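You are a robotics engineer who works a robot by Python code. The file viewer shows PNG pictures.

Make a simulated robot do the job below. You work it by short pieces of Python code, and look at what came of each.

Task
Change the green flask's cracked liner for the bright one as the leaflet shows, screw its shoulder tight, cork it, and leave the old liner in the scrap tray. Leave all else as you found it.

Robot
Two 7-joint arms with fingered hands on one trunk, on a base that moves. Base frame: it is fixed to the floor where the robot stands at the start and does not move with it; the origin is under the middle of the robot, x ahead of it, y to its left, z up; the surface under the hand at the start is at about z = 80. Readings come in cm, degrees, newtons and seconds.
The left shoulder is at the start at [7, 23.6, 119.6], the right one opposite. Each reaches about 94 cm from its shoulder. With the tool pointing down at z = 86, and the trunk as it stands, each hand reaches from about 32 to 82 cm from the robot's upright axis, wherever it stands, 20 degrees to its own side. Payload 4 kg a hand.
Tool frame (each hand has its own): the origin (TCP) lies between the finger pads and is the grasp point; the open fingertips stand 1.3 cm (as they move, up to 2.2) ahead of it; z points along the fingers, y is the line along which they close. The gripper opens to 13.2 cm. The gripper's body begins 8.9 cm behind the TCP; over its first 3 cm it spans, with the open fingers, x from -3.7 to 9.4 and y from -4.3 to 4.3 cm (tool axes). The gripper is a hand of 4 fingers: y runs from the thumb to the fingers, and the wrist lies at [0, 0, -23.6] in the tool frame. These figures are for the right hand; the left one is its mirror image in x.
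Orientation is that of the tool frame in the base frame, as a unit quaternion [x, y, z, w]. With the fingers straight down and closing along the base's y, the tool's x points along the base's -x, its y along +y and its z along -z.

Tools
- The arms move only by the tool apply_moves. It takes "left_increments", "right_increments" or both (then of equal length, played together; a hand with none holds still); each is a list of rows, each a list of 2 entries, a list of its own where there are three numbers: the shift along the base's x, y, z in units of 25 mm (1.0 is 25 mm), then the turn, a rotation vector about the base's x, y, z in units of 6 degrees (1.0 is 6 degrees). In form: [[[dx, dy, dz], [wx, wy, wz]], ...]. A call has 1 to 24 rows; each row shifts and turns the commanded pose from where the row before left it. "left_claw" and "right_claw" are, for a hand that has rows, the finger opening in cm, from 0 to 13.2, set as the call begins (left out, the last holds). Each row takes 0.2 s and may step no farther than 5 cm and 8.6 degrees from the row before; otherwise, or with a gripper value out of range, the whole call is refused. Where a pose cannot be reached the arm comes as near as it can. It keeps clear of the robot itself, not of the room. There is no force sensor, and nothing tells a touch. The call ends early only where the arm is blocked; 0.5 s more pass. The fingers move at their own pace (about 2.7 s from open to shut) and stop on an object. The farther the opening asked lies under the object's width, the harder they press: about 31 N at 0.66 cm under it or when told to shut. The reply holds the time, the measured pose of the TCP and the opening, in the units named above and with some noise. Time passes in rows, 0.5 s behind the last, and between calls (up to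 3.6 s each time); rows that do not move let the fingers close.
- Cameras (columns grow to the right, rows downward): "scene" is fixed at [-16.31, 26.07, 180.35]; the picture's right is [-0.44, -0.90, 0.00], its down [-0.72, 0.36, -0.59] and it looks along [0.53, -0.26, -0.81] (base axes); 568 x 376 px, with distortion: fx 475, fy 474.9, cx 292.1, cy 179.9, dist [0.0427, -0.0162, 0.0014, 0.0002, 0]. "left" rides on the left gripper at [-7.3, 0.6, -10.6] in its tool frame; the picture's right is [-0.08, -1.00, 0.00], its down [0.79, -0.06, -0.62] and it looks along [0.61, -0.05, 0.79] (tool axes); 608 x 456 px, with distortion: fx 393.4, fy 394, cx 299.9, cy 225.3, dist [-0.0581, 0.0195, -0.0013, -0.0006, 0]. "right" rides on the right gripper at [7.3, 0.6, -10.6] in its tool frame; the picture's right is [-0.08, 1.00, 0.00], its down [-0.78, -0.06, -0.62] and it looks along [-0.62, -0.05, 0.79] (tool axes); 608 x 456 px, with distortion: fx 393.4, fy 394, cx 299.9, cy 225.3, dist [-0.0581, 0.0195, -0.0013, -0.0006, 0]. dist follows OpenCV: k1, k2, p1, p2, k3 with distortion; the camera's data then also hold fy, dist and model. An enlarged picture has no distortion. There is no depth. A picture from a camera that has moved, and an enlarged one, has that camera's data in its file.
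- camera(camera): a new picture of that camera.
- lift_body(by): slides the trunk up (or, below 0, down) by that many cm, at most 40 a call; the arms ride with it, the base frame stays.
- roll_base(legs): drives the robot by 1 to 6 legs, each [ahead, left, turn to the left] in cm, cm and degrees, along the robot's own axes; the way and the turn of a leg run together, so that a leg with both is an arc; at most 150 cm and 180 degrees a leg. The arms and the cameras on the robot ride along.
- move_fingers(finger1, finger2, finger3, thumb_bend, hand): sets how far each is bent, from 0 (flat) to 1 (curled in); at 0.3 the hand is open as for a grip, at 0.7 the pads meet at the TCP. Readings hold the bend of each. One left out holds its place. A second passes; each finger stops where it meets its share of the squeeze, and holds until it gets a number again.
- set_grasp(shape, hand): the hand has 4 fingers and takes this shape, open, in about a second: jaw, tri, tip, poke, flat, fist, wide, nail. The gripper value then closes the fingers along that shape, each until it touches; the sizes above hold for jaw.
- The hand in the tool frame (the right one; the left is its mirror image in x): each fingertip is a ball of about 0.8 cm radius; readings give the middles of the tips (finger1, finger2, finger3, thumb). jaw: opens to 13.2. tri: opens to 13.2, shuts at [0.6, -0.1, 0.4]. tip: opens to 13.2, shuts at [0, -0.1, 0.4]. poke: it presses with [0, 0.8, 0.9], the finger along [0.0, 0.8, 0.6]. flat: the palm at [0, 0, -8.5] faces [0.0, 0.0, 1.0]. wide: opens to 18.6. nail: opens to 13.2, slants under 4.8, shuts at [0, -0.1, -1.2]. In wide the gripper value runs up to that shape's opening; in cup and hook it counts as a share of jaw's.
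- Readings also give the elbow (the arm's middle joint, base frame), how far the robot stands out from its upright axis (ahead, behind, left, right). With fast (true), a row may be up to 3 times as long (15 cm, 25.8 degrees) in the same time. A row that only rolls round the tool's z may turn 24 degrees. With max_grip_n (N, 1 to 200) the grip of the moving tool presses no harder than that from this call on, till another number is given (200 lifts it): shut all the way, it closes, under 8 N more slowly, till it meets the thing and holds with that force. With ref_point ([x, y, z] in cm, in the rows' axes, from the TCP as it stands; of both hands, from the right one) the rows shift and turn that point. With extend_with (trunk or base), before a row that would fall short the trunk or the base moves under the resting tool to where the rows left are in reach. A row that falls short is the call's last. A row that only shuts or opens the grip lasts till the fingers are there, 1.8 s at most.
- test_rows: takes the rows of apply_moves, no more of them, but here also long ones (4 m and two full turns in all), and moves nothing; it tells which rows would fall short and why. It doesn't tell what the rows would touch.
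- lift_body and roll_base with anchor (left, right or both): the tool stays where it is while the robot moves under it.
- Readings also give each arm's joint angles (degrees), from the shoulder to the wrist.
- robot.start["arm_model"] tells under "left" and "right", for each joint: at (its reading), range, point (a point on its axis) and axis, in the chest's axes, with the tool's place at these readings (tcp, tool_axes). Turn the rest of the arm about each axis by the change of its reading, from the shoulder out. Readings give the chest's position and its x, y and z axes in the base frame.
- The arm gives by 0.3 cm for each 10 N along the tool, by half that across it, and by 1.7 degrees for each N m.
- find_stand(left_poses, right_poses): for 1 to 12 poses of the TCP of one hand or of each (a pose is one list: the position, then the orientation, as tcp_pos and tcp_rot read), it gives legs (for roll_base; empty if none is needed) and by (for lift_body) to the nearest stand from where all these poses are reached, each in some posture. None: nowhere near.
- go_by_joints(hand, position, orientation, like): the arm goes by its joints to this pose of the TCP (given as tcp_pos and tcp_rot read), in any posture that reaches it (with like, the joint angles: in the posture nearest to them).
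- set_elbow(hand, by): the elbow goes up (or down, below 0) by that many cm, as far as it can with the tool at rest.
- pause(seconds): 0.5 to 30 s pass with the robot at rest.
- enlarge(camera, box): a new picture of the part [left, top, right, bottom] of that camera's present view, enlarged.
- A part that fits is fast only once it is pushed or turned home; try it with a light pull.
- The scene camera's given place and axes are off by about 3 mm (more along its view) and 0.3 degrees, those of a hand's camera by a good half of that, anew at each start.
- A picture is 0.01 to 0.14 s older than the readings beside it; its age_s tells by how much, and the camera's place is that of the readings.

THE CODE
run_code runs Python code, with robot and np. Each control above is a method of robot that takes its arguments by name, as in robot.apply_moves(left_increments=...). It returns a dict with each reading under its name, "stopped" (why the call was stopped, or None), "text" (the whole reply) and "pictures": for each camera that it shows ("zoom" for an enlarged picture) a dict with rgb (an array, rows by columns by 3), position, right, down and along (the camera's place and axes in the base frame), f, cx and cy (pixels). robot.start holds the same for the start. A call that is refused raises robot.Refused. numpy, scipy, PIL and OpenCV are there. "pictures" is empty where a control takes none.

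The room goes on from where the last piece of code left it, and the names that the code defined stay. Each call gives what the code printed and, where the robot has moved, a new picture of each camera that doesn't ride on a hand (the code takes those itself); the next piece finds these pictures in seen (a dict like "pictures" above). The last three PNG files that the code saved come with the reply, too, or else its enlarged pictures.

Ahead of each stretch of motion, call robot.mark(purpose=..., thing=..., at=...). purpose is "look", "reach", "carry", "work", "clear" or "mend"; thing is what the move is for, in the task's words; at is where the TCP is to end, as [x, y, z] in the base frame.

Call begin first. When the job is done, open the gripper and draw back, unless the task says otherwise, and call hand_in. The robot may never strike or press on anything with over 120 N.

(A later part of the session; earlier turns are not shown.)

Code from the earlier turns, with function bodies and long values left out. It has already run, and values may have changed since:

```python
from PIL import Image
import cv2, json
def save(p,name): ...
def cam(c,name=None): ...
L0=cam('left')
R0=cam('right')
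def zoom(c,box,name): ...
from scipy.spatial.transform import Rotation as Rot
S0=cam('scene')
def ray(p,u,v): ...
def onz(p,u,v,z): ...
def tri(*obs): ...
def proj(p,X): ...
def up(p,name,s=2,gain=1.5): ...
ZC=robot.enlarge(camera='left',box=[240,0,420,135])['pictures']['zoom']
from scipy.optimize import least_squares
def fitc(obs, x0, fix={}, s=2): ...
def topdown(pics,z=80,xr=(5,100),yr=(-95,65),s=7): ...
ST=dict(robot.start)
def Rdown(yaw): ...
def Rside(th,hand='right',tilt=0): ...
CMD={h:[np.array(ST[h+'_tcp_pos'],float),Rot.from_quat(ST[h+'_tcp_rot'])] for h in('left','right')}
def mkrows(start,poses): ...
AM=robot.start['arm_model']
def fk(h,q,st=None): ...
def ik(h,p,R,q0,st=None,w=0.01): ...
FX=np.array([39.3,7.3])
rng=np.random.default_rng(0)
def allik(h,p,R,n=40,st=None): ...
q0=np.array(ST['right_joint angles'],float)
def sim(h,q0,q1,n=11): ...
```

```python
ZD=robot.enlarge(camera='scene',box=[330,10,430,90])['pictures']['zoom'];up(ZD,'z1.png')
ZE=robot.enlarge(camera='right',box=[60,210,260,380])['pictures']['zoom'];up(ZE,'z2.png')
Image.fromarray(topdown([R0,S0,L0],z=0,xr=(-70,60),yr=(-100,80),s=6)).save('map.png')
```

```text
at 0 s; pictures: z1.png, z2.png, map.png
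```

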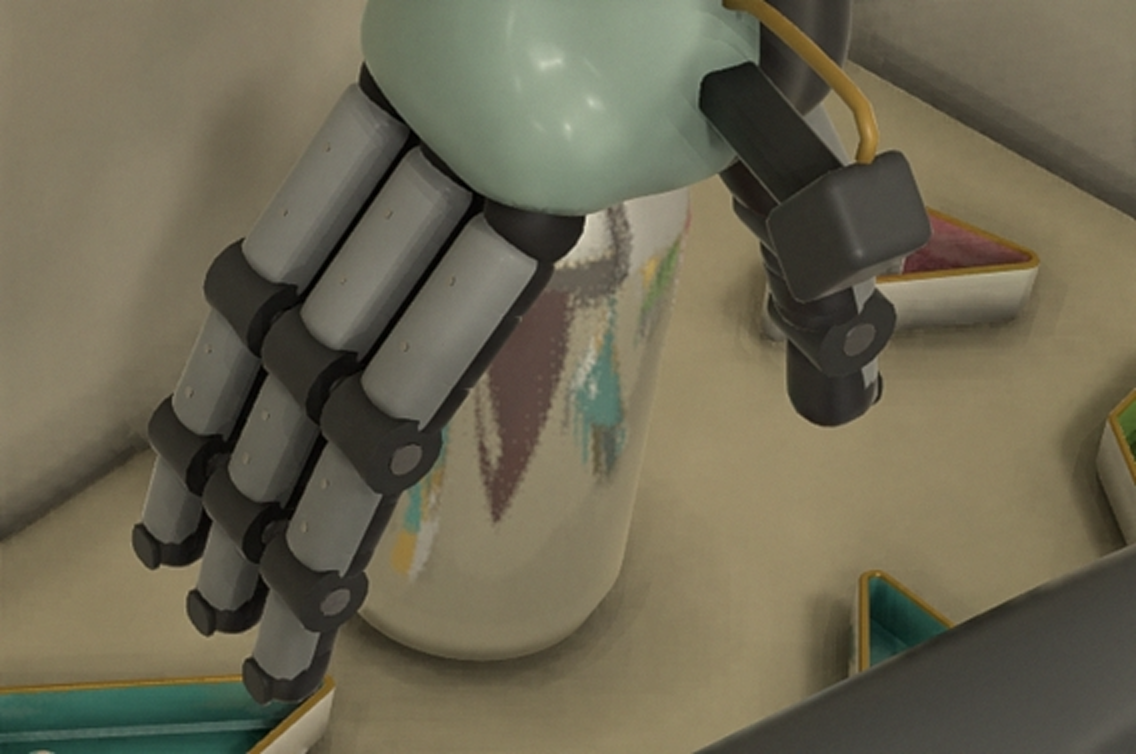

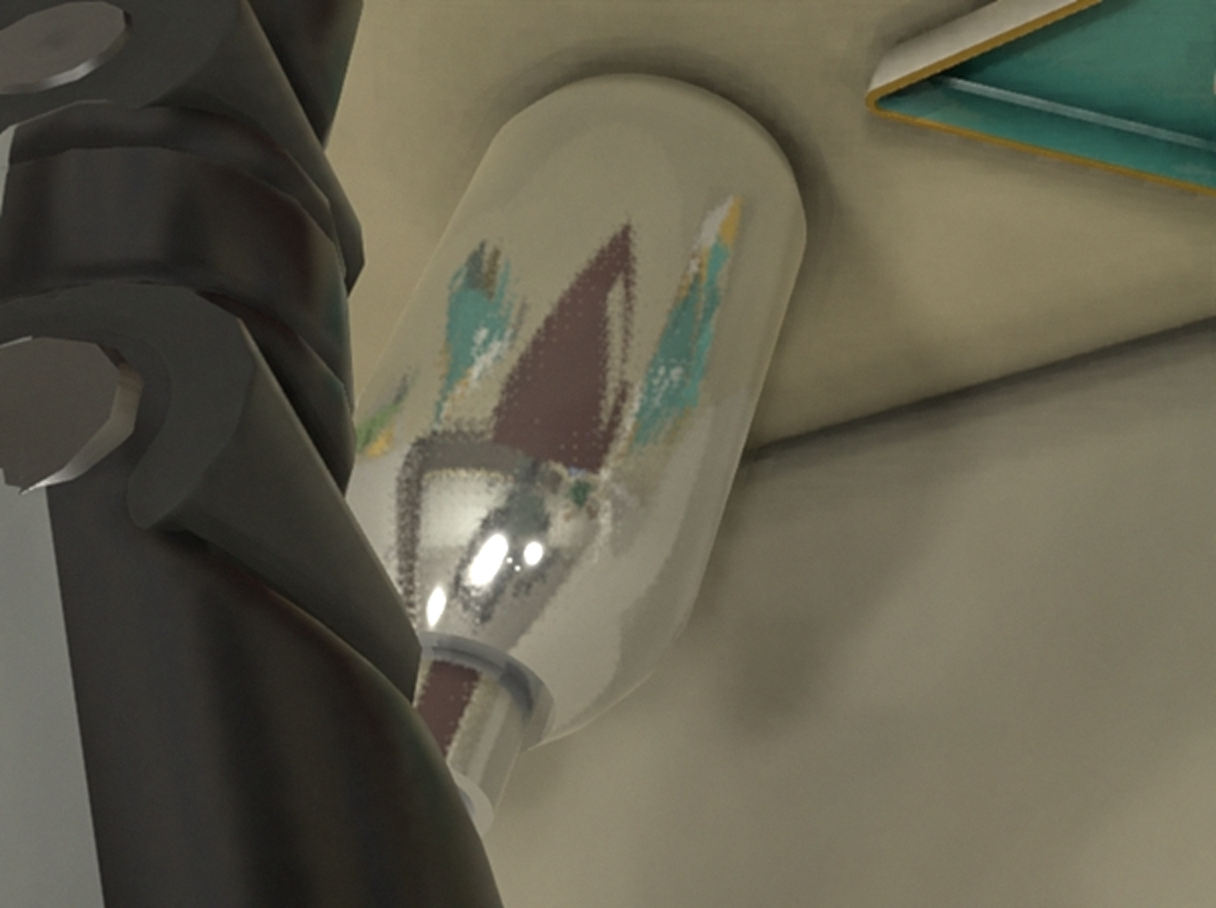

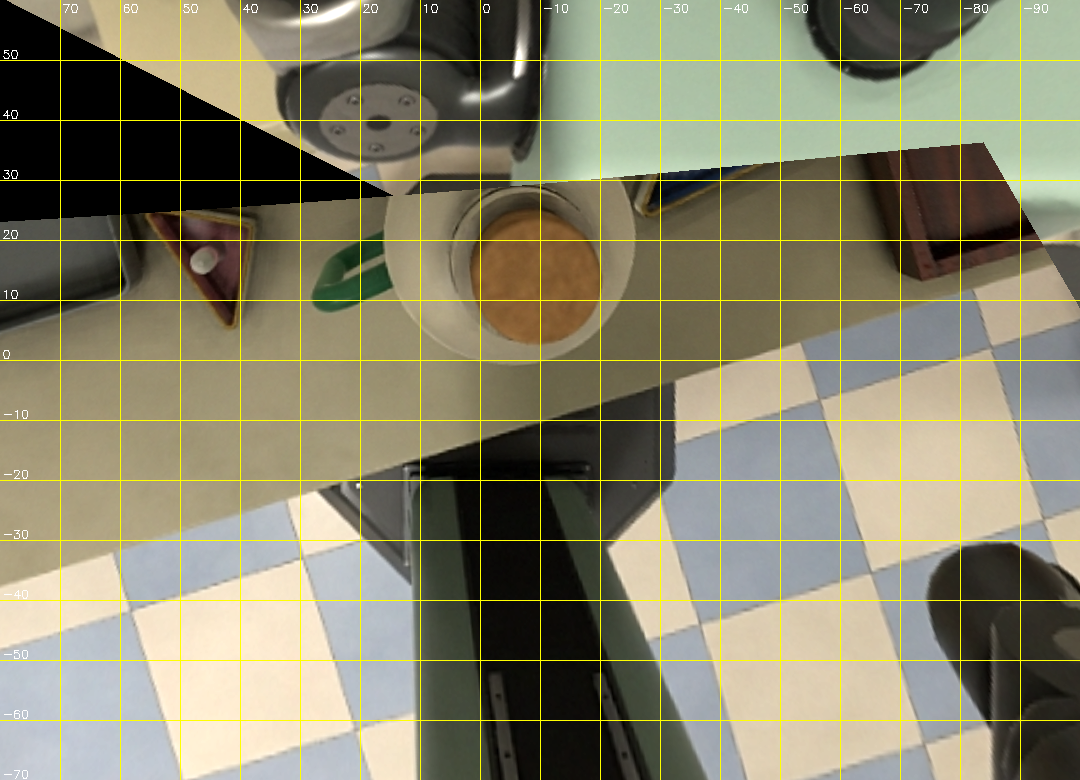

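```python
def fitcyl(obs,x0,fix={},s=2):
    names=['x','y','r'];free=[i for i,n in enumerate(names) if n not in fix]
    def full(q):
        a=np.array(x0,float);a[free]=q
        for n,v in fix.items(): a[names.index(n)]=v
        return a
    def res(q):
        a=full(q);o=[]
        for p,pts in obs:
            for u,v in pts:
                c,d=ray(p,(u+.5)/s-.5,(v+.5)/s-.5);d=d[:2]/np.linalg.norm(d[:2]);w=a[:2]-c[:2]
                o.append(abs(d[0]*w[1]-d[1]*w[0])-a[2])
        return o
    r=least_squares(res,np.array(x0,float)[free]);return full(r.x),np.round(r.fun,2)
def closez(p,u,v,xy,s=2):
    c,d=ray(p,(u+.5)/s-.5,(v+.5)/s-.5);t=((np.array(xy)-c[:2])@d[:2])/(d[:2]@d[:2]);X=c+t*d
    return X[2],np.linalg.norm(X[:2]-xy)
b=fitc([(ZE,[(500,130),(560,88),(630,73),(720,100),(790,170),(805,225)]),(ZD,[(360,612),(420,648),(490,660),(570,635),(615,585)])],[77,-48,81,4.5],{'z':80.8});print('base',b)
c=fitcyl([(ZE,[(802,255),(692,610),(492,142),(358,390)]),(ZD,[(625,560),(688,240)])],[77,-48,4.7]);print(c)
xy=b[0][:2]
for n,uv in [('sh',(685,630)),('neck base',(553,705)),('neck',(522,750)),('top',(490,825))]: print(n,closez(ZE,*uv,xy))
def stand(x,y,h,dz=0):
    Rz=Rot.from_euler('z',h,degrees=True).as_matrix()
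    return {'chest axes':Rz.T.tolist(),'chest position':[x,y,119.5+dz]}
def margin(h,q):
    lo,hi=np.array(AM[h]['range']).T;return np.minimum(q-lo,hi-q)[:6].min()
qL=np.array([136,23,-113,125,-62,32,-78.]);qR=np.array([41,50,-96,123,20,4,130.]);qR2=np.array([100,40,-100,50,-60,60,63.])
for s in [(0,0,0),(2,-10,16),(3,-14,12),(5,-16,5),(2,-16,16)]:
    st=stand(*s);print('stand',s)
    for n,h,p,R,q0 in [('L cork','left',[39.3,7.3,104],Rdown(0),qL),('L high','left',[39.3,7.3,124],Rdown(0),qL),('L spot','left',[22,38,88],Rdown(0),qL),('L spot2','left',[25,22,82],Rdown(0),qL),('L tray','left',[42,40,102],Rdown(0),qL),('R hold','right',[39.3,7.3,90.5],Rside(85),qR),('R liner','right',[*xy,101],Rdown(0),qR2),('R liner up','right',[*xy,108],Rdown(0),qR2),('R over','right',[39.3,7.3,121],Rdown(0),qR2)]:
        q,e=ik(h,np.array(p,float),R,q0,st);print('  ',n,q.round(),round(e,2))
```

```text
base (array([ 75.89, -46.3 ,  80.8 ,   4.76]), np.float64(0.161))
(array([ 68.49, -41.45,   3.96]), array([-0.01,  0.01, -0.04,  0.04,  0.04, -0.04]))
sh (np.float64(95.66481536020089), np.float64(5.060491635719095))
neck base (np.float64(98.46888979566708), np.float64(2.6064522367022054))
neck (np.float64(99.8061402427705), np.float64(2.288422529298288))
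top (np.float64(101.80998770173395), np.float64(2.198075125565992))
stand (0, 0, 0)
   L cork [ 137.   23. -113.  124.  -63.   34.  -79.] 0.0
   L high [ 160.   17. -116.  103.  -76.   64. -102.] 0.0
   L spot [ 136.   84. -147.  144.  -84.   -1. -123.] 5.93
   L spot2 [  81.   53. -101.  144.  -84.  -14.  -89.] 3.56
   L tray [ 154.   63. -145.  118.  -84.   24. -137.] 0.0
   R hold [ 50.  49. -96. 116.   8.  20. 139.] 0.0
   R liner [ 107.   20. -147.   24.  -72.   51.    9.] 5.91
   R liner up [ 113.   19. -147.   25.  -77.   50.    5.] 7.19
   R over [ 146.   -1. -100.   86.  -84.   56.   86.] 0.0
stand (2, -10, 16)
   L cork [ 137.   20. -115.  121.  -61.   35.  -96.] 0.0
   L high [ 163.   13. -122.  101.  -68.   67. -116.] 0.0
   L spot [ 142.   84. -147.  133.  -84.    1. -149.] 1.07
   L spot2 [ 117.   48. -141.  143.  -57.  -11. -112.] 0.0
   L tray [ 143.   43. -147.   99.  -69.   33. -153.] 0.0
   R hold [ 42.  51. -95. 122.  20.   5. 132.] 0.0
   R liner [ 115.   34. -147.   35.  -84.   46.    8.] 0.08
   R liner up [ 127.   38. -147.   46.  -84.   41.   13.] 2.39
   R over [ 146.   -1. -102.   86.  -84.   57.   99.] 0.0
stand (3, -14, 12)
   L cork [ 140.   31. -118.  127.  -64.   34.  -99.] 0.0
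   L high [ 164.   22. -123.  106.  -77.   64. -122.] 0.0
   L spot [ 137.   86. -147.  124.  -84.   -2. -155.] 6.0
   L spot2 [  77.   75.  -92.  144.  -84.  -14. -124.] 0.12
   L tray [ 145.   54. -147.   97.  -79.   28. -162.] 0.0
   R hold [ 43.  40. -95. 118.  17.   1. 133.] 0.0
   R liner [ 117.   28. -147.   44.  -78.   47.   20.] 0.0
   R liner up [ 124.   28. -147.   44.  -84.   47.   16.] 1.45
   R over [ 147.  -13. -103.   73.  -84.   61.   94.] 0.0
stand (5, -16, 5)
   L cork [ 145.   45. -120.  137.  -70.   33.  -97.] 0.0
   L high [ 170.   32. -126.  114.  -84.   63. -122.] 0.18
   L spot [  79.  117.  -84.  131.  -84.    1. -171.] 0.0
   L spot2 [ 129.   97. -146.  144.  -84.  -13. -136.] 1.96
   L tray [ 147.   67. -147.   96.  -84.   19. -165.] 5.9
   R hold [ 44.  30. -96. 114.  13.  -1. 132.] 0.0
   R liner [ 117.   19. -147.   46.  -73.   51.   27.] 0.0
   R liner up [ 120.   16. -147.   39.  -84.   54.   17.] 1.03
   R over [ 155.  -23. -107.   67.  -71.   71.   98.] 0.0
stand (2, -16, 16)
   L cork [ 139.   28. -120.  122.  -63.   34. -105.] 0.0
   L high [ 164.   17. -128.  102.  -71.   66. -125.] 0.0
   L spot [ 141.   85. -147.  121.  -84.    1. -162.] 2.58
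   L spot2 [ 123.   60. -146.  139.  -60.   -9. -128.] 0.0
   L tray [ 140.   46. -147.   89.  -74.   32. -165.] 0.0
   R hold [ 43.  41. -94. 117.  19.  -1. 133.] 0.0
   R liner [ 120.   33. -147.   48.  -78.   44.   23.] 0.0
   R liner up [ 126.   32. -147.   47.  -84.   45.   19.] 1.42
   R over [ 147.  -13. -107.   70.  -84.   62.   94.] 0.0
at 0 s; pictures: none, as the robot has not moved
```

```python
import time
def bestik(h,p,R,st,seeds):
    lo,hi=np.array(AM[h]['range']).T;best=(-99,None)
    for q0 in seeds:
        def res(q):
            a,B,_=fk(h,np.r_[q,0],st);z=B.apply([0,0,1])
            m=np.minimum(q-lo[:6],hi[:6]-q)
            return np.r_[(a-p)*3,(z-R.apply([0,0,1]))*100,0.02*np.maximum(0,25-m)]
        r=least_squares(res,np.clip(q0[:6],lo[:6]+1,hi[:6]-1),bounds=(lo[:6],hi[:6]),max_nfev=40)
        e=np.linalg.norm(r.fun[:6])/3;m=margin(h,np.r_[r.x,0]) if e<.15 else -e
        if m>best[0]:best=(m,r.x)
    return best
sL=[qL,np.array([80,60,-90,120,-70,-10,0.])];sR=[np.array([120,30,-110,70,-70,50,0.])]
t=time.time()
for s in [(0,0,0,0),(0,0,0,10),(0,0,0,20),(2,-12,16,0),(2,-12,16,10),(2,-12,16,20),(0,-10,25,10)]:
    st=stand(*s);o=[]
    for n,h,p,R,sd in [('cork','left',[39.3,7.3,104],Rdown(0),sL),('high','left',[39.3,7.3,121],Rdown(0),sL),('sh','left',[22,37,88],Rdown(0),sL),('shup','left',[22,37,104],Rdown(0),sL),('sp2','left',[25,24,82],Rdown(0),sL),('sp3','left',[27,15,82],Rdown(0),sL),('tray','left',[42,40,102],Rdown(0),sL),('trayup','left',[42,40,112],Rdown(0),sL),('hold','right',[39.3,7.3,90.5],Rside(85),[qR]),('liner','right',[*xy,101],Rdown(0),sR),('linerup','right',[*xy,108],Rdown(0),sR),('over','right',[39.3,7.3,121],Rdown(0),sR)]:
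        o.append(f'{n}:{bestik(h,np.array(p,float),R,st,sd)[0]:.0f}')
    print(s,' '.join(o))
print(time.time()-t)
```

```text
(0, 0, 0, 0) cork:20 high:10 sh:-5 shup:-9 sp2:-4 sp3:-1 tray:0 trayup:-3 hold:28 liner:-6 linerup:-8 over:15
(0, 0, 0, 10) cork:18 high:22 sh:-0 shup:-6 sp2:5 sp3:10 tray:2 trayup:0 hold:44 liner:-5 linerup:-6 over:24
(0, 0, 0, 20) cork:22 high:18 sh:13 shup:-3 sp2:22 sp3:25 tray:13 trayup:2 hold:52 liner:-5 linerup:-5 over:23
(2, -12, 16, 0) cork:22 high:10 sh:10 shup:-6 sp2:4 sp3:2 tray:5 trayup:0 hold:23 liner:0 linerup:-2 over:15
(2, -12, 16, 10) cork:20 high:22 sh:13 shup:-4 sp2:15 sp3:14 tray:11 trayup:5 hold:40 liner:8 linerup:1 over:21
(2, -12, 16, 20) cork:24 high:21 sh:28 shup:1 sp2:27 sp3:25 tray:18 trayup:11 hold:53 liner:16 linerup:11 over:21
(0, -10, 25, 10) cork:25 high:25 sh:18 shup:6 sp2:23 sp3:23 tray:16 trayup:12 hold:36 liner:4 linerup:0 over:25
15.597432374954224
at 0 s; pictures: none, as the robot has not moved
```

```python
def upd(r,sync=False):
    global ST
    ST=r
    if sync:
        for h in(['left','right'] if sync is True else [sync]): CMD[h]=[np.array(r[h+'_tcp_pos'],float),Rot.from_quat(r[h+'_tcp_rot'])]
    return r
def show(r=None,hands=('left','right')):
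    r=r or ST
    print('t',r['time'],'stopped',r['stopped'],'base',r['robot x, y, heading'],'chest z',r['chest position'][2])
    for h in hands:
        p=np.array(r[h+'_tcp_pos']);R=Rot.from_quat(r[h+'_tcp_rot'])
        print(h,p,'err',p-CMD[h][0],'rot err',np.degrees((R*CMD[h][1].inv()).as_rotvec()),'open',r[h+'_opening'],'q',np.round(r[h+'_joint angles']),'elb',np.round(r[h+'_elbow']))
robot.mark(purpose='reach',thing='green flask',at=[37,10,125])
r=upd(robot.roll_base(legs=[[1.5,-12,16]]),True);show()
S1=cam('scene');L1=cam('left');R1=cam('right');up(S1,'scene.png')
```

```text
t 1.8 stopped None base [3.32, -12.07, 16.0] chest z 119.56
left [ 37.8   10.56 124.7 ] err [0. 0. 0.] rot err [0. 0. 0.] open 13.18 q [ 161.   22. -116.  105.  -84.   63. -110.] elb [ 12.  26. 151.]
right [ 51.05 -20.65 117.86] err [0. 0. 0.] rot err [0. 0. 0.] open 13.19 q [-21. 147.  52. 111. -79.  52.  63.] elb [ 34. -45. 147.]
at 2 s; pictures: scene, left.png, right.png, scene.png
```

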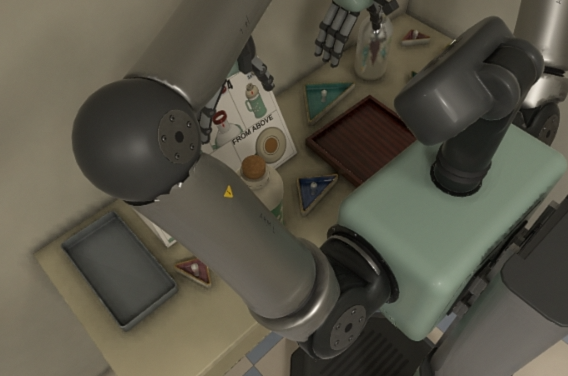

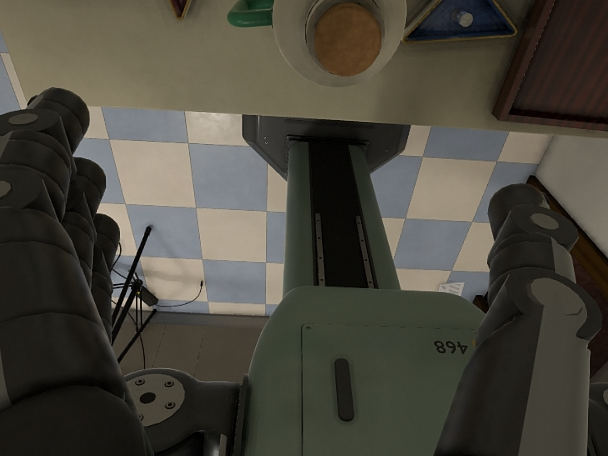

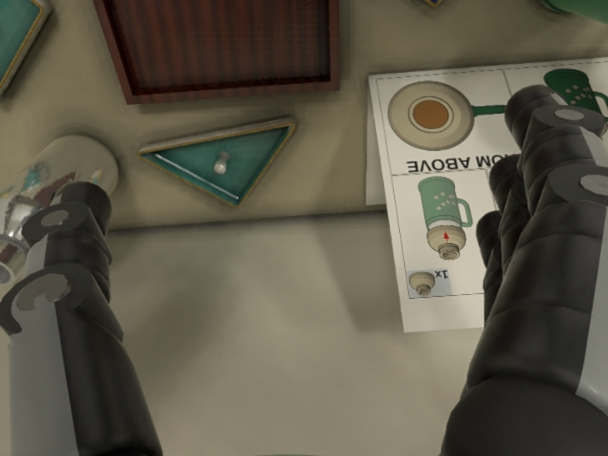

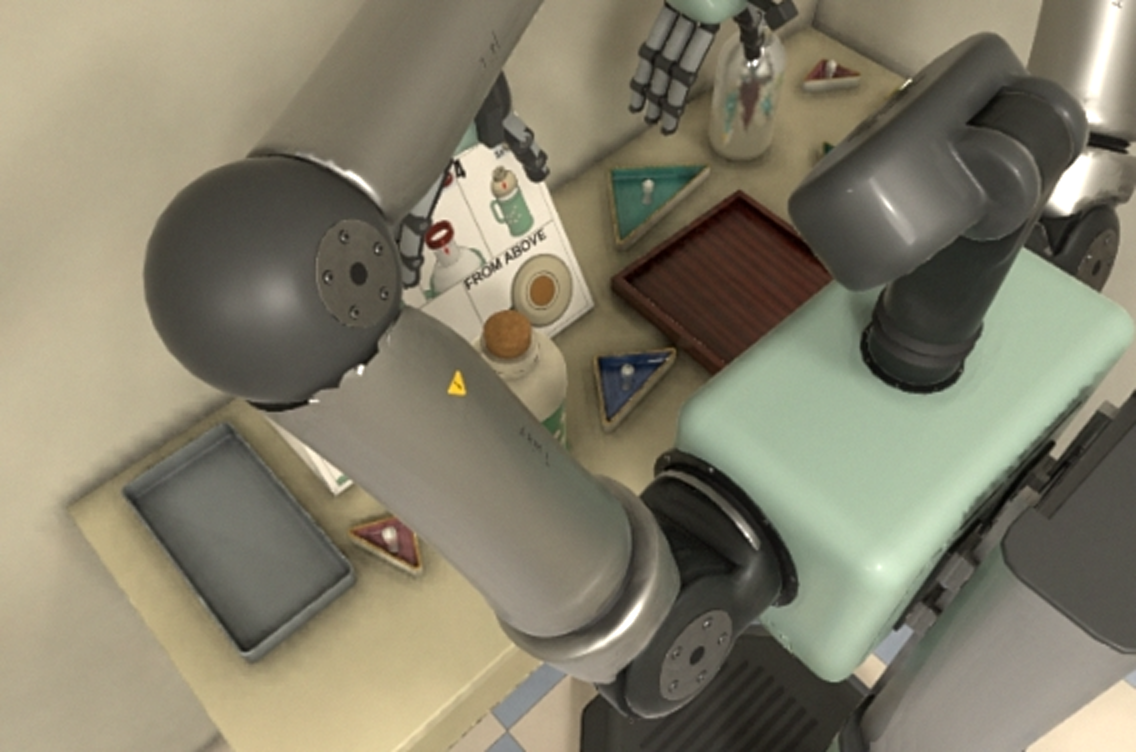

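```python
def zm(c,box,name,s=2,gain=1.5):
    p=robot.enlarge(camera=c,box=[int(b) for b in box])['pictures']['zoom'];up(p,name,s,gain);return p
ZF=zm('left',[220,0,420,120],'z1.png')
ZG=zm('right',[0,120,180,300],'z2.png')
ZH=zm('scene',[320,0,440,85],'z3.png')
print('tray',[onz(S1,u/2,v/2,83) for u,v in [(123,490),(228,420),(355,572),(248,655)]])
print('red dish',[onz(S1,u/2,v/2,82.7) for u,v in [(350,530),(392,515),(422,570)]])
print('leaflet L',onz(S1,337/2,492/2,81))
print('edge',[onz(S1,u/2,v/2,80) for u,v in [(400,745),(510,645)]])
```

```text
tray [array([53.97, 49.98, 83.  ]), array([58.05, 37.05, 83.  ]), array([32.56, 29.58, 83.  ]), array([28.82, 42.17, 83.  ])]
red dish [array([37.75, 28.52, 82.7 ]), array([37.41, 23.71, 82.7 ]), array([29.67, 23.01, 82.7 ])]
leaflet L [44.03 28.41 81.  ]
edge [array([14.45, 31.41, 80.  ]), array([18.76, 17.51, 80.  ])]
at 2 s; pictures: z1.png, z2.png, z3.png
```

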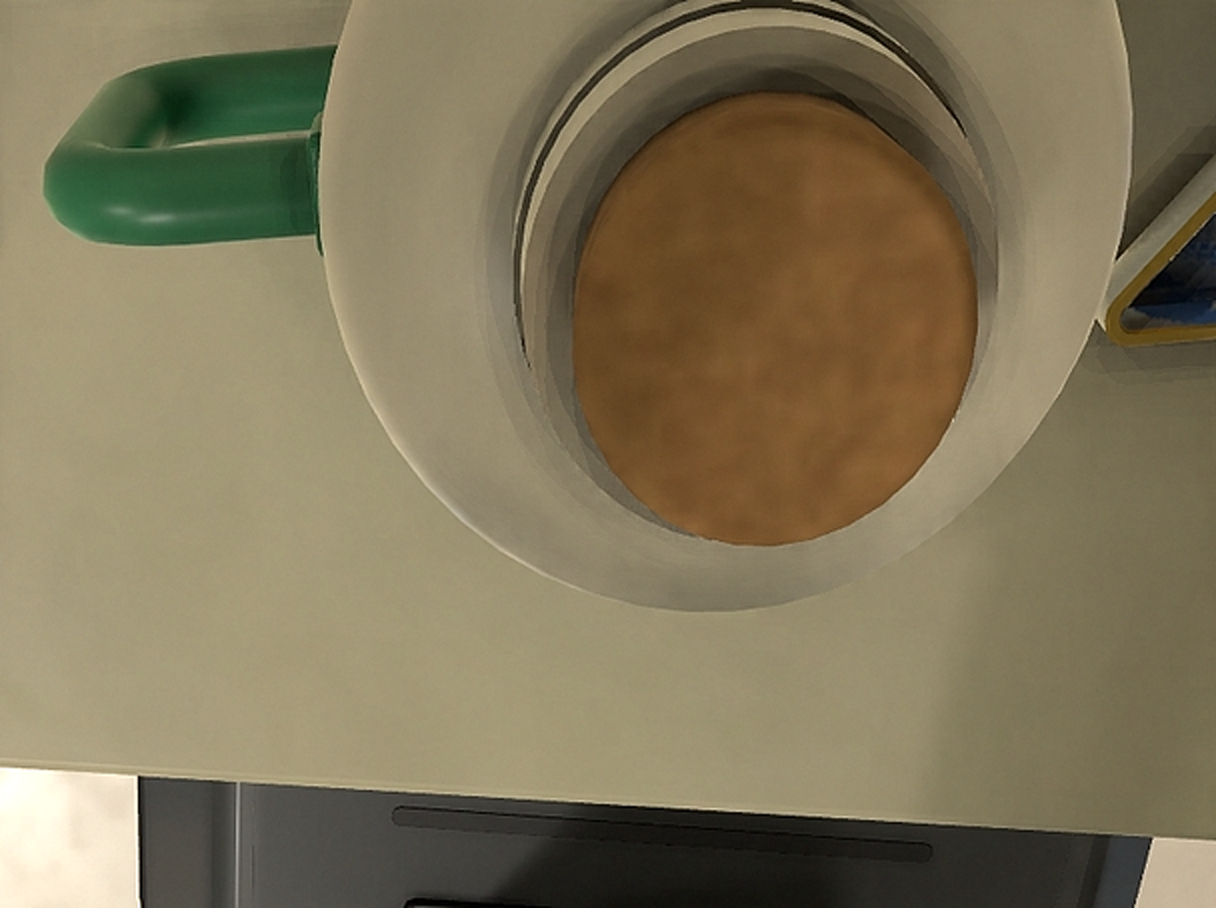

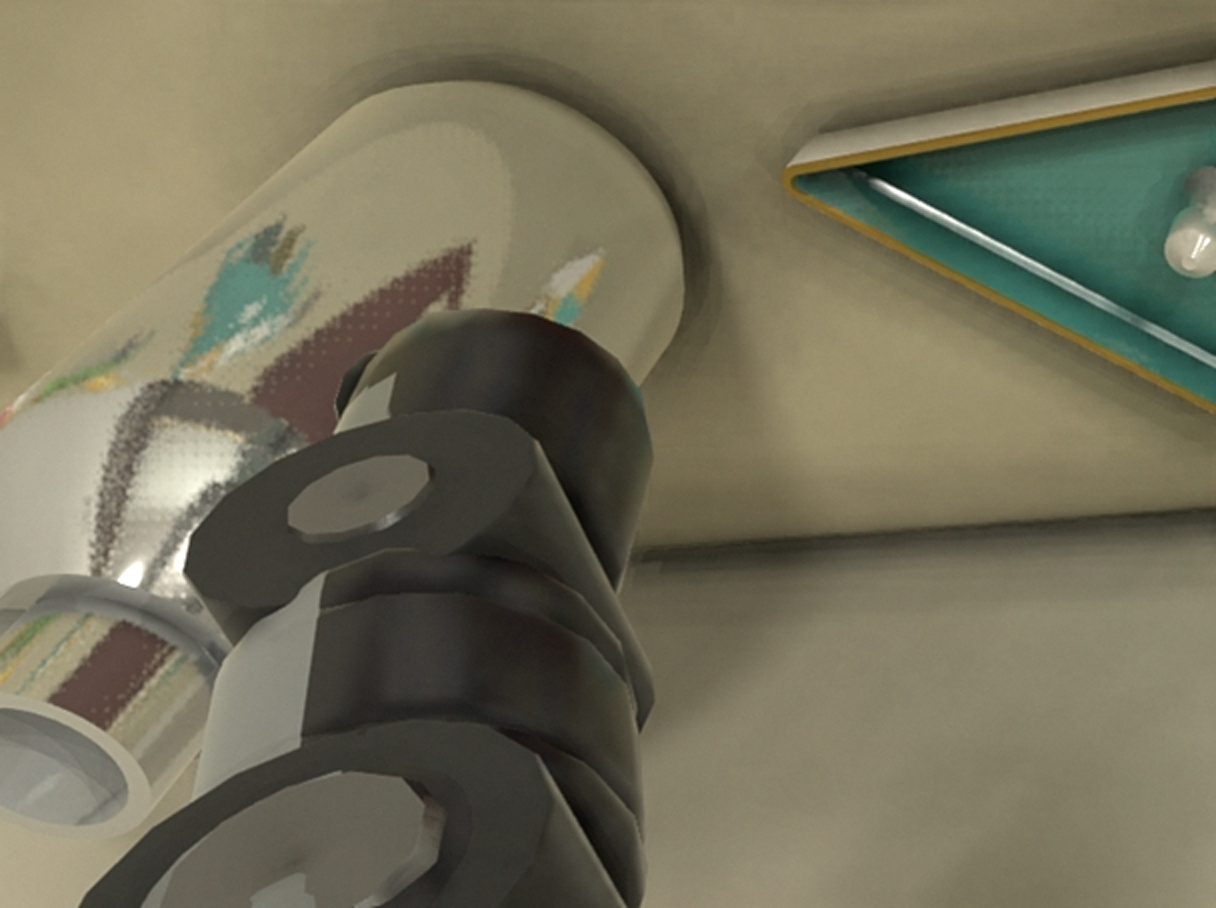

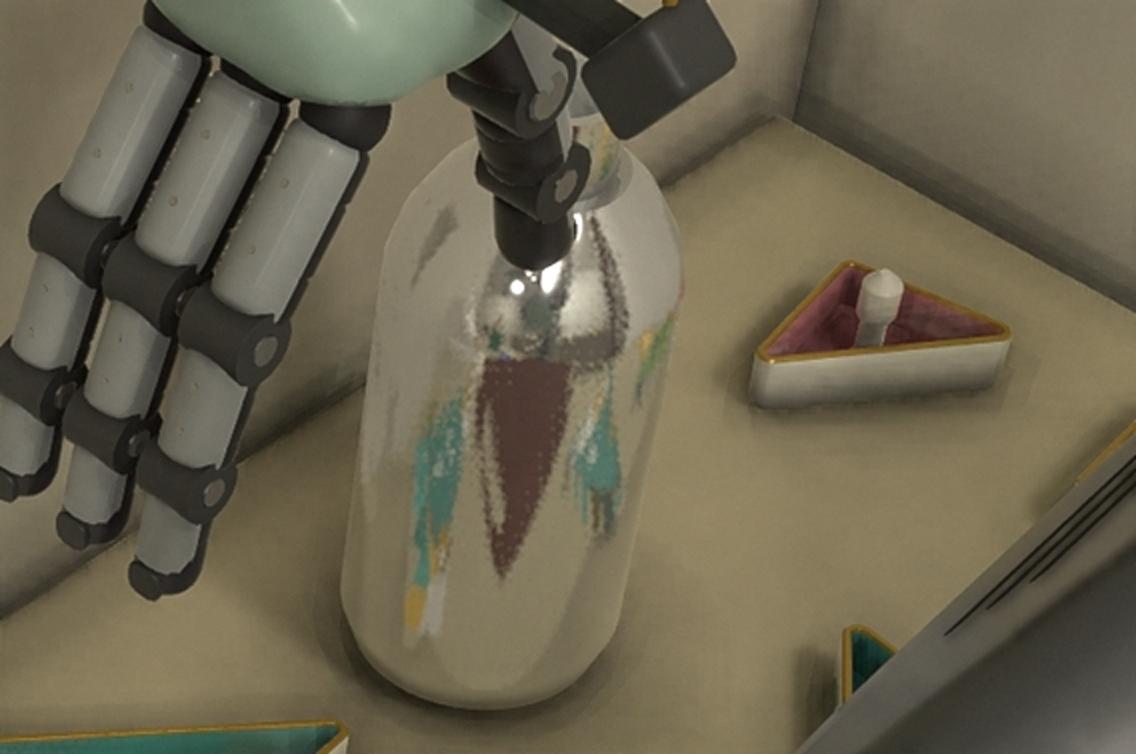

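```python
print(robot.test_rows(left_increments=[[[0,0,-7.2],[0,0,0]]],right_increments=[[[0,0,-7.2],[0,0,0]]])['text'])
ckF=[(574,350),(977,300),(762,545),(630,490),(920,480),(780,112)]
print(fitc([(ZF,ckF)],[39,7,105,2.4],{'z':105.4}), fitc([(ZC,[(584,385),(1017,345),(785,589),(800,142),(650,530),(950,505)])],[39,7,105,2.4],{'z':105.4}))
print(fitc([(ZF,[(322,170),(350,360),(500,555),(700,610),(950,525),(1095,325),(1132,130),(352,5)])],[39,7,97,6],{'z':96.5}),fitc([(ZC,[(292,200),(330,390),(500,590),(710,648),(1000,530),(1130,335),(1170,100),(320,10)])],[39,7,97,6],{'z':96.5}))
print('liner',fitcyl([(ZE,[(802,255),(692,610),(492,142),(358,390)]),(ZG,[(340,115),(10,405),(675,335),(642,385)]),(ZH,[(384,260),(343,590),(683,280),(620,610)])],[77,-48,4.7]))
st=stand(3.3,-12.07,16,18)
for th in (80,95):
  q1,e=ik('right',np.r_[FX,90.5],Rside(th),np.array([20,45,-60,100,0,20,130.]),st);print(q1.round(),e,fk('right',q1,st)[2][3])
```

```text
every row is in reach
left fingertips at the last pose, as now bent (base frame): [[37.7, 18.4, 106.2], [35.5, 17.8, 106.2], [33.3, 17.1, 106.2], [39.7, 3.3, 106.3]]
right fingertips at the last pose, as now bent (base frame): [[46.6, -14.0, 99.5], [48.8, -13.4, 99.5], [51.0, -12.7, 99.5], [53.0, -27.7, 99.6]]
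(array([ 39.38,   7.69, 105.4 ,   2.39]), np.float64(0.032)) (array([ 39.36,   7.65, 105.4 ,   2.33]), np.float64(0.032))
(array([39.18,  7.55, 96.5 ,  6.01]), np.float64(0.031)) (array([39.16,  7.53, 96.5 ,  6.03]), np.float64(0.042))
liner (array([ 74.36, -45.06,   4.68]), array([-0.08, -0.04,  0.  ,  0.1 , -0.28, -0.29,  0.23,  0.27, -0.13,
       -0.25,  0.16,  0.3 ]))
[ 10.  32. -70.  92.   8.  23. 113.] 7.887879250853411e-05 [ 26.79 -46.62 107.32]
[ 21.  33. -74.  86.  -4.  33. 117.] 0.00011715321536661898 [ 32.05 -45.56 109.2 ]
at 2 s; pictures: scene
```

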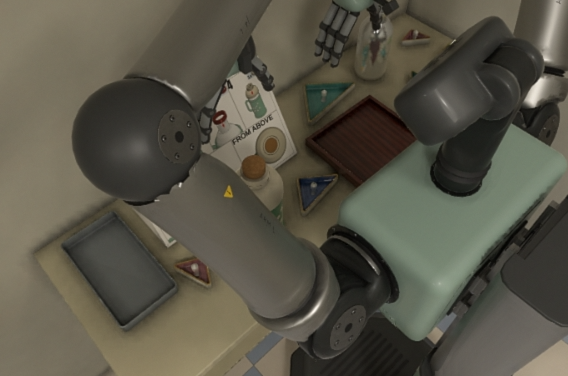

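```python
robot.mark(purpose='reach',thing='green flask',at=[38,-11,97])
r=upd(robot.lift_body(by=18,anchor='both'),True);show()
TH=85
pre=np.array([38.0,-11,97.]);Rpre=Rside(TH,'right',12)
q0=np.array(ST['right_joint angles'],float)
q1,e=ik('right',pre,Rpre,np.array([10,55,-55,105,-10,25,125.]),ST,w=0.02);print(q1.round(),e);sim('right',q0,q1,9)
```

```text
t 5.0 stopped None base [3.31, -12.07, 16.0] chest z 137.36
left [ 37.72  10.64 124.49] err [0. 0. 0.] rot err [0. 0. 0.] open 13.18 q [ 142.   31. -113.  127.  -67.   38.  -85.] elb [ 18.  33. 161.]
right [ 50.99 -20.6  117.79] err [0. 0. 0.] rot err [0. 0. 0.] open 13.19 q [-39. 140.  49. 126. -64.  27.  78.] elb [ 41. -47. 158.]
[ -2.  68. -57. 121.   1.  20. 120.] 0.0004122059128959675
0.0 [ 50.83 -20.75 117.88] z [-0.  0. -1.] elbow [ 41.   -46.89 157.84] wrist [ 50.84 -20.75 141.52]
0.12 [ 52.18 -24.35 115.37] z [-0.05  0.14 -0.99] elbow [ 38.82 -52.17 155.82] wrist [ 53.31 -27.67 138.75]
0.25 [ 52.44 -26.93 112.34] z [-0.07  0.3  -0.95] elbow [ 36.42 -56.8  152.77] wrist [ 54.12 -34.1  134.81]
0.38 [ 51.77 -28.13 108.94] z [-0.07  0.47 -0.88] elbow [ 33.98 -60.57 148.79] wrist [ 53.42 -39.27 129.72]
0.5 [ 50.31 -27.7  105.4 ] z [-0.05  0.63 -0.78] elbow [ 31.68 -63.3  144.02] wrist [ 51.45 -42.55 123.76]
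0.62 [ 48.19 -25.57 102.09] z [-0.01  0.76 -0.65] elbow [ 29.68 -64.86 138.7 ] wrist [ 48.51 -43.57 117.41]
0.75 [ 45.44 -21.85  99.36] z [ 0.03  0.86 -0.5 ] elbow [ 28.1  -65.19 133.08] wrist [ 44.85 -42.27 111.27]
0.88 [ 42.07 -16.84  97.58] z [ 0.06  0.93 -0.35] elbow [ 27.03 -64.31 127.46] wrist [ 40.64 -38.91 105.94]
1.0 [ 38. -11.  97.] z [ 0.09  0.97 -0.21] elbow [ 26.49 -62.3  122.1 ] wrist [ 35.99 -34.03 101.92]
at 5 s; pictures: scene
```

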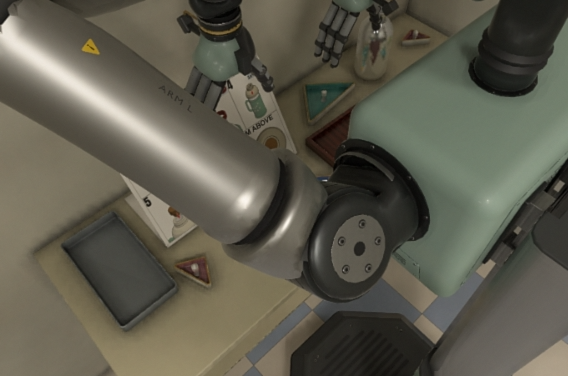

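```python
zm('scene',[115,160,215,250],'z1.png')
r=upd(robot.go_by_joints(hand='right',position=pre.tolist(),orientation=Rpre.as_quat().tolist(),like=q1.tolist()))
CMD['right']=[pre.copy(),Rpre];show()
R2=cam('right');up(R2,'right.png');L2=cam('left')
```

```text
t 9.1 stopped None base [3.31, -12.07, 16.0] chest z 137.6
left [ 37.67  10.48 124.72] err [-0.05 -0.16  0.23] rot err [ 0.11  0.02 -0.  ] open 13.18 q [ 142.   31. -113.  127.  -67.   38.  -85.] elb [ 19.  33. 161.]
right [ 38.   -11.09  97.02] err [ 0.   -0.09  0.02] rot err [ 0.05 -0.18  0.06] open 13.19 q [ -5.  68. -54. 120.  -0.  21. 119.] elb [ 26. -62. 122.]
at 9 s; pictures: scene, z1.png, right.png, left.png
```

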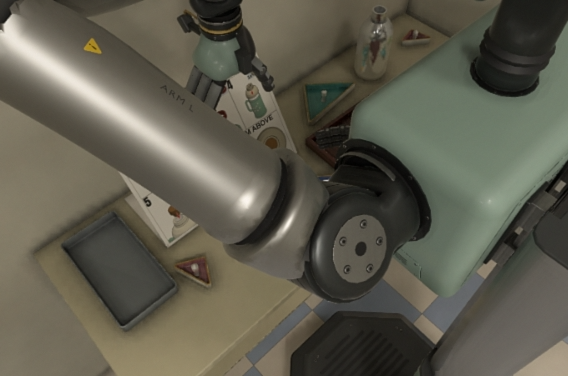

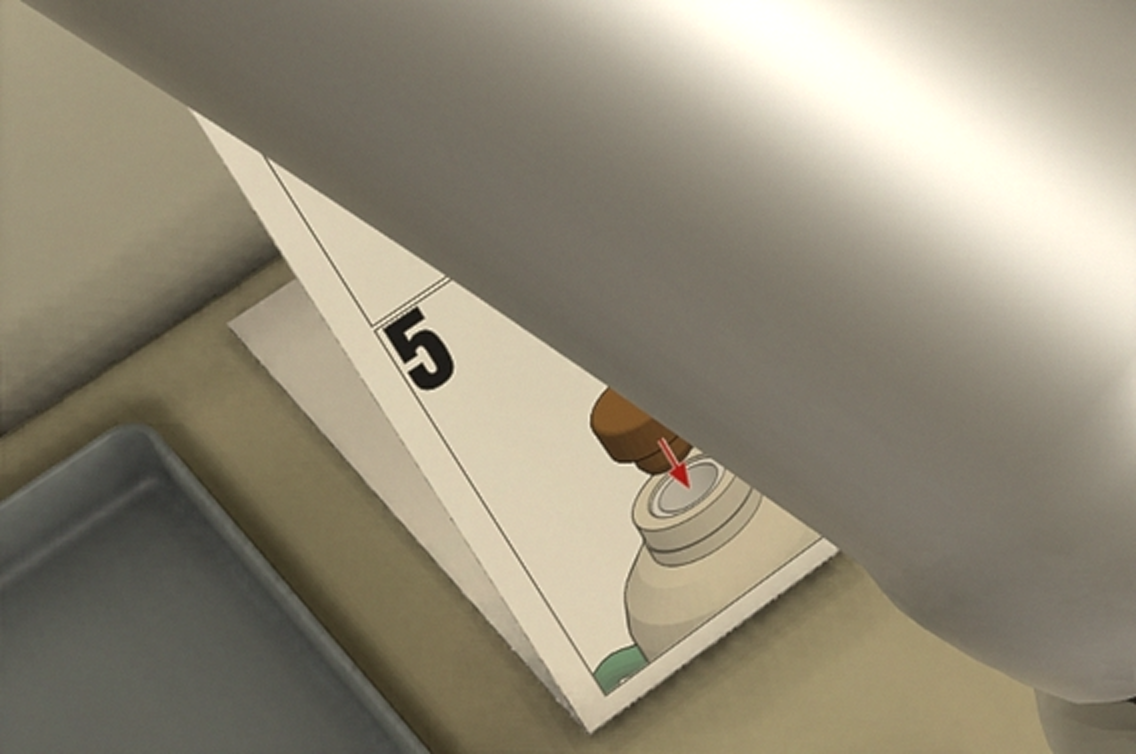

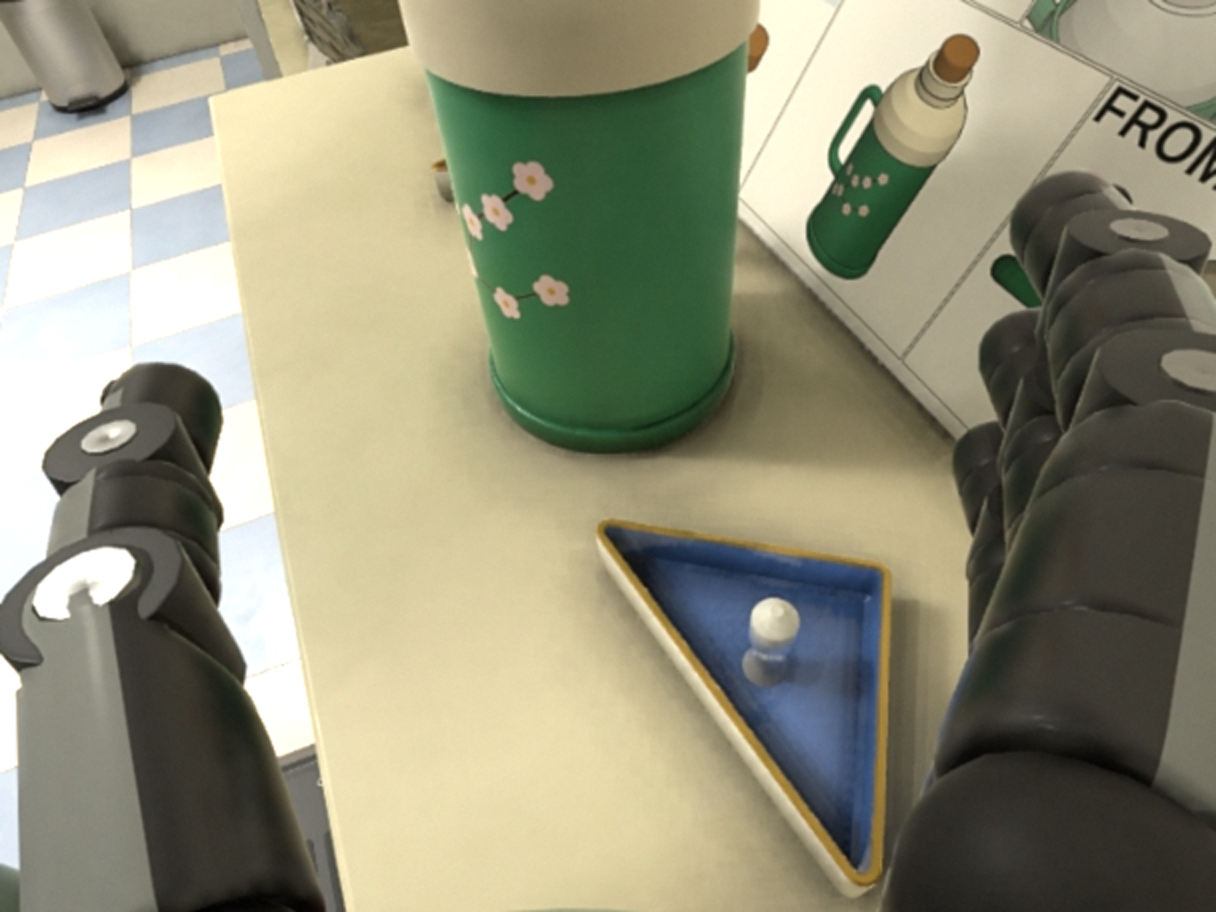

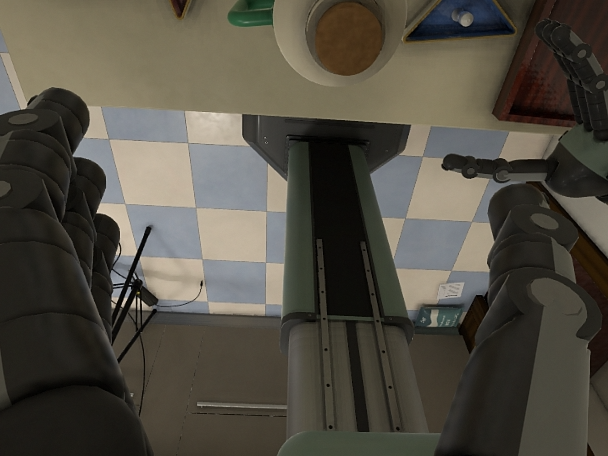

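```python
print('base',fitc([(R2,[(491,370),(510,415),(560,445),(610,453),(680,436),(725,395),(736,350)])],[39,7.5,80,5.8],{'z':80}))
print('base .5',fitc([(R2,[(491,370),(510,415),(560,445),(610,453),(680,436),(725,395),(736,350)])],[39,7.5,80,5.8],{'z':80.3}))
print('body',fitcyl([(R2,[(428,80),(492,345),(747,50),(730,325)])],[39.2,7.5,5.6],{'y':7.5}))
print('skirt',fitc([(R2,[(426,67),(480,88),(560,96),(650,85),(720,58),(750,35)])],[39.2,7.5,95.8,5.6],{'y':7.5}))
print('skirt',fitc([(R2,[(426,67),(480,88),(560,96),(650,85),(720,58),(750,35)]),(ZF,[(322,170),(352,5),(1132,130)])],[39.2,7.5,95.8,5.6]))
print('knob',tri((R2,774/2,622/2),(L1,466,19)),tri((R2,605/2,525/2),(L1,404,39)),tri((R2,865/2,882/2),(L1,515,34)))
print('leaflet edge',[onz(R2,u/2,v/2,80.3) for u,v in [(745,220),(950,435)]])
ZI=zm('scene',[335,0,425,85],'z1.png')
```

```text
base (array([39.26,  8.22, 80.  ,  5.95]), np.float64(0.044))
base .5 (array([39.24,  7.9 , 80.3 ,  5.88]), np.float64(0.043))
body (array([39.2,  7.5,  5.4]), array([ 0.02, -0.02, -0.  ,  0.  ]))
skirt (array([39.25,  7.5 , 96.13,  5.69]), np.float64(0.032))
skirt (array([39.26,  7.58, 96.25,  5.96]), np.float64(0.078))
knob (array([42.93, -8.52, 83.48]), [0.15, 0.15]) (array([38.01, -3.07, 82.18]), [0.16, 0.16]) (array([ 43.79, -15.96,  82.1 ]), [0.1, 0.1])
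leaflet edge [array([47.93, 17.78, 80.3 ]), array([52.98,  0.59, 80.3 ])]
at 9 s; pictures: z1.png
```

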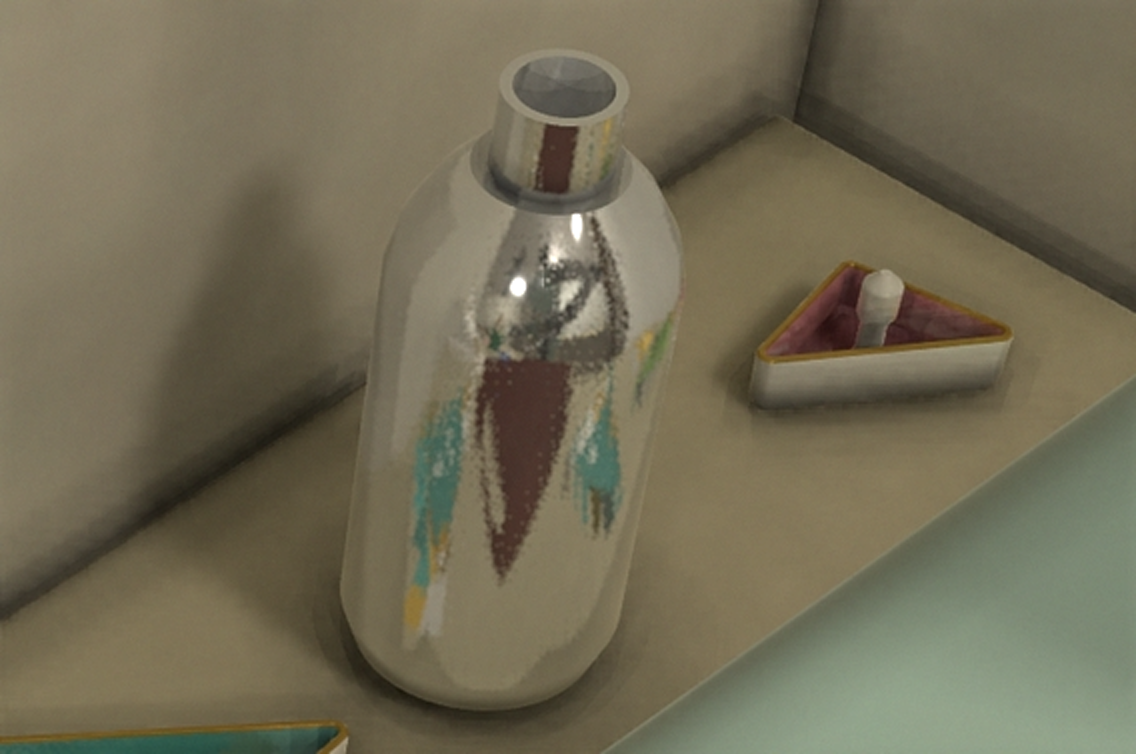

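```python
from scipy.spatial.transform import Slerp
def path(start,wps,n=None,v=3.0,w=6.5,blend=True):
    """smooth path through way points (corners rounded); eased ends"""
    P=[np.array(start[0],float)]+[np.array(p,float) for p,_ in wps];Rs=[start[1]]+[R for _,R in wps]
    d=[max(np.linalg.norm(P[i+1]-P[i])/v,np.degrees((Rs[i+1]*Rs[i].inv()).magnitude())/w,1e-3) for i in range(len(wps))]
    T=np.r_[0,np.cumsum(d)];sl=Slerp(T,Rot.concatenate(Rs))
    if n is None:n=int(np.ceil(T[-1]))+(2 if T[-1]>1.5 else 1)
    sp=np.ones(n)
    if n>=5: sp[0]=sp[-1]=.4;sp[1]=sp[-2]=.8
    elif n>=3: sp[0]=sp[-1]=.6
    s=np.cumsum(sp)/sp.sum()*T[-1];s[-1]=T[-1];P=np.array(P)
    def at(t): return np.array([np.interp(t,T,P[:,k]) for k in range(3)])
    out=[]
    for t in s:
        h=min(0.9,t,T[-1]-t) if blend else 0
        p=np.mean([at(u) for u in np.linspace(t-h,t+h,9)],0)
        out.append((p,sl(min(t,T[-1]))))
    return out
def play(left=None,right=None,test=False,quiet=False,**kw):
    n=max(len(x) for x in(left,right) if x)
    tr={}
    for h,x in(('left',left),('right',right)):
        if x: tr[h]=list(x)+[x[-1]]*(n-len(x))
    for i in range(0,n,24):
        a={h+'_increments':mkrows(CMD[h],x[i:i+24]) for h,x in tr.items()}
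        if test:
            print(robot.test_rows(**a)['text']);return
        r=upd(robot.apply_moves(**a,**(kw if i==0 else {})))
        for h,x in tr.items(): CMD[h]=[x[i:i+24][-1][0].copy(),x[i:i+24][-1][1]]
        if r['stopped']:
            print('STOPPED',r['stopped']);print(r['text']);break
    if not quiet: show(r,tuple(tr))
    return r
def hold(h,n=1): return [(CMD[h][0].copy(),CMD[h][1])]*n
FX=np.array([39.3,7.65])
RH=Rside(TH,'right',0);aH=RH.apply([0,0,1]);PH=np.r_[FX,90.5]-0.3*aH
pr=path(CMD['right'],[(PH-7*aH+[0,0,.5],RH),(PH,RH)],n=11)
pl=path(CMD['left'],[(np.r_[FX,112],Rdown(16))],n=11)
play(pl,pr,test=True)
robot.mark(purpose='reach',thing='green flask',at=PH.tolist())
r=play(pl,pr,left_claw=8.0)
print(r['left_fingertips'],r['right_fingertips'])
L3=cam('left');R3=cam('right');up(L3,'left.png');up(R3,'right.png',1,1.2)
```

```text
every row is in reach
left fingertips at the last pose, as now bent (base frame): [[39.3, 15.4, 111.7], [37.1, 14.8, 111.7], [34.9, 14.1, 111.7], [41.2, 0.3, 111.8]]
right fingertips at the last pose, as now bent (base frame): [[46.7, 7.2, 92.8], [46.7, 7.2, 90.5], [46.7, 7.2, 88.2], [31.8, 8.4, 90.5]]
t 12.4 stopped None base [3.31, -12.07, 16.0] chest z 137.51
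left [ 39.26   7.57 112.22] err [-0.04 -0.08  0.22] rot err [-0.02  0.11  0.21] open 7.92 q [ 126.   23. -118.  127.  -60.   18.  -78.] elb [ 27.  31. 156.]
right [39.24  7.23 90.55] err [-0.03 -0.12  0.05] rot err [-0.16  0.18  0.13] open 13.19 q [  8.  32. -62.  92.  -4.  25. 110.] elb [ 27. -46. 107.]
[[-2.25, 4.79, 0.51], [0.12, 4.78, 0.43], [2.25, 4.79, 0.55], [0.02, -5.05, 0.36]] [[2.33, 7.41, 0.6], [-0.01, 7.35, 0.53], [-2.29, 7.42, 0.49], [-0.08, -7.47, 0.43]]
at 12 s; pictures: scene, left.png, right.png
```

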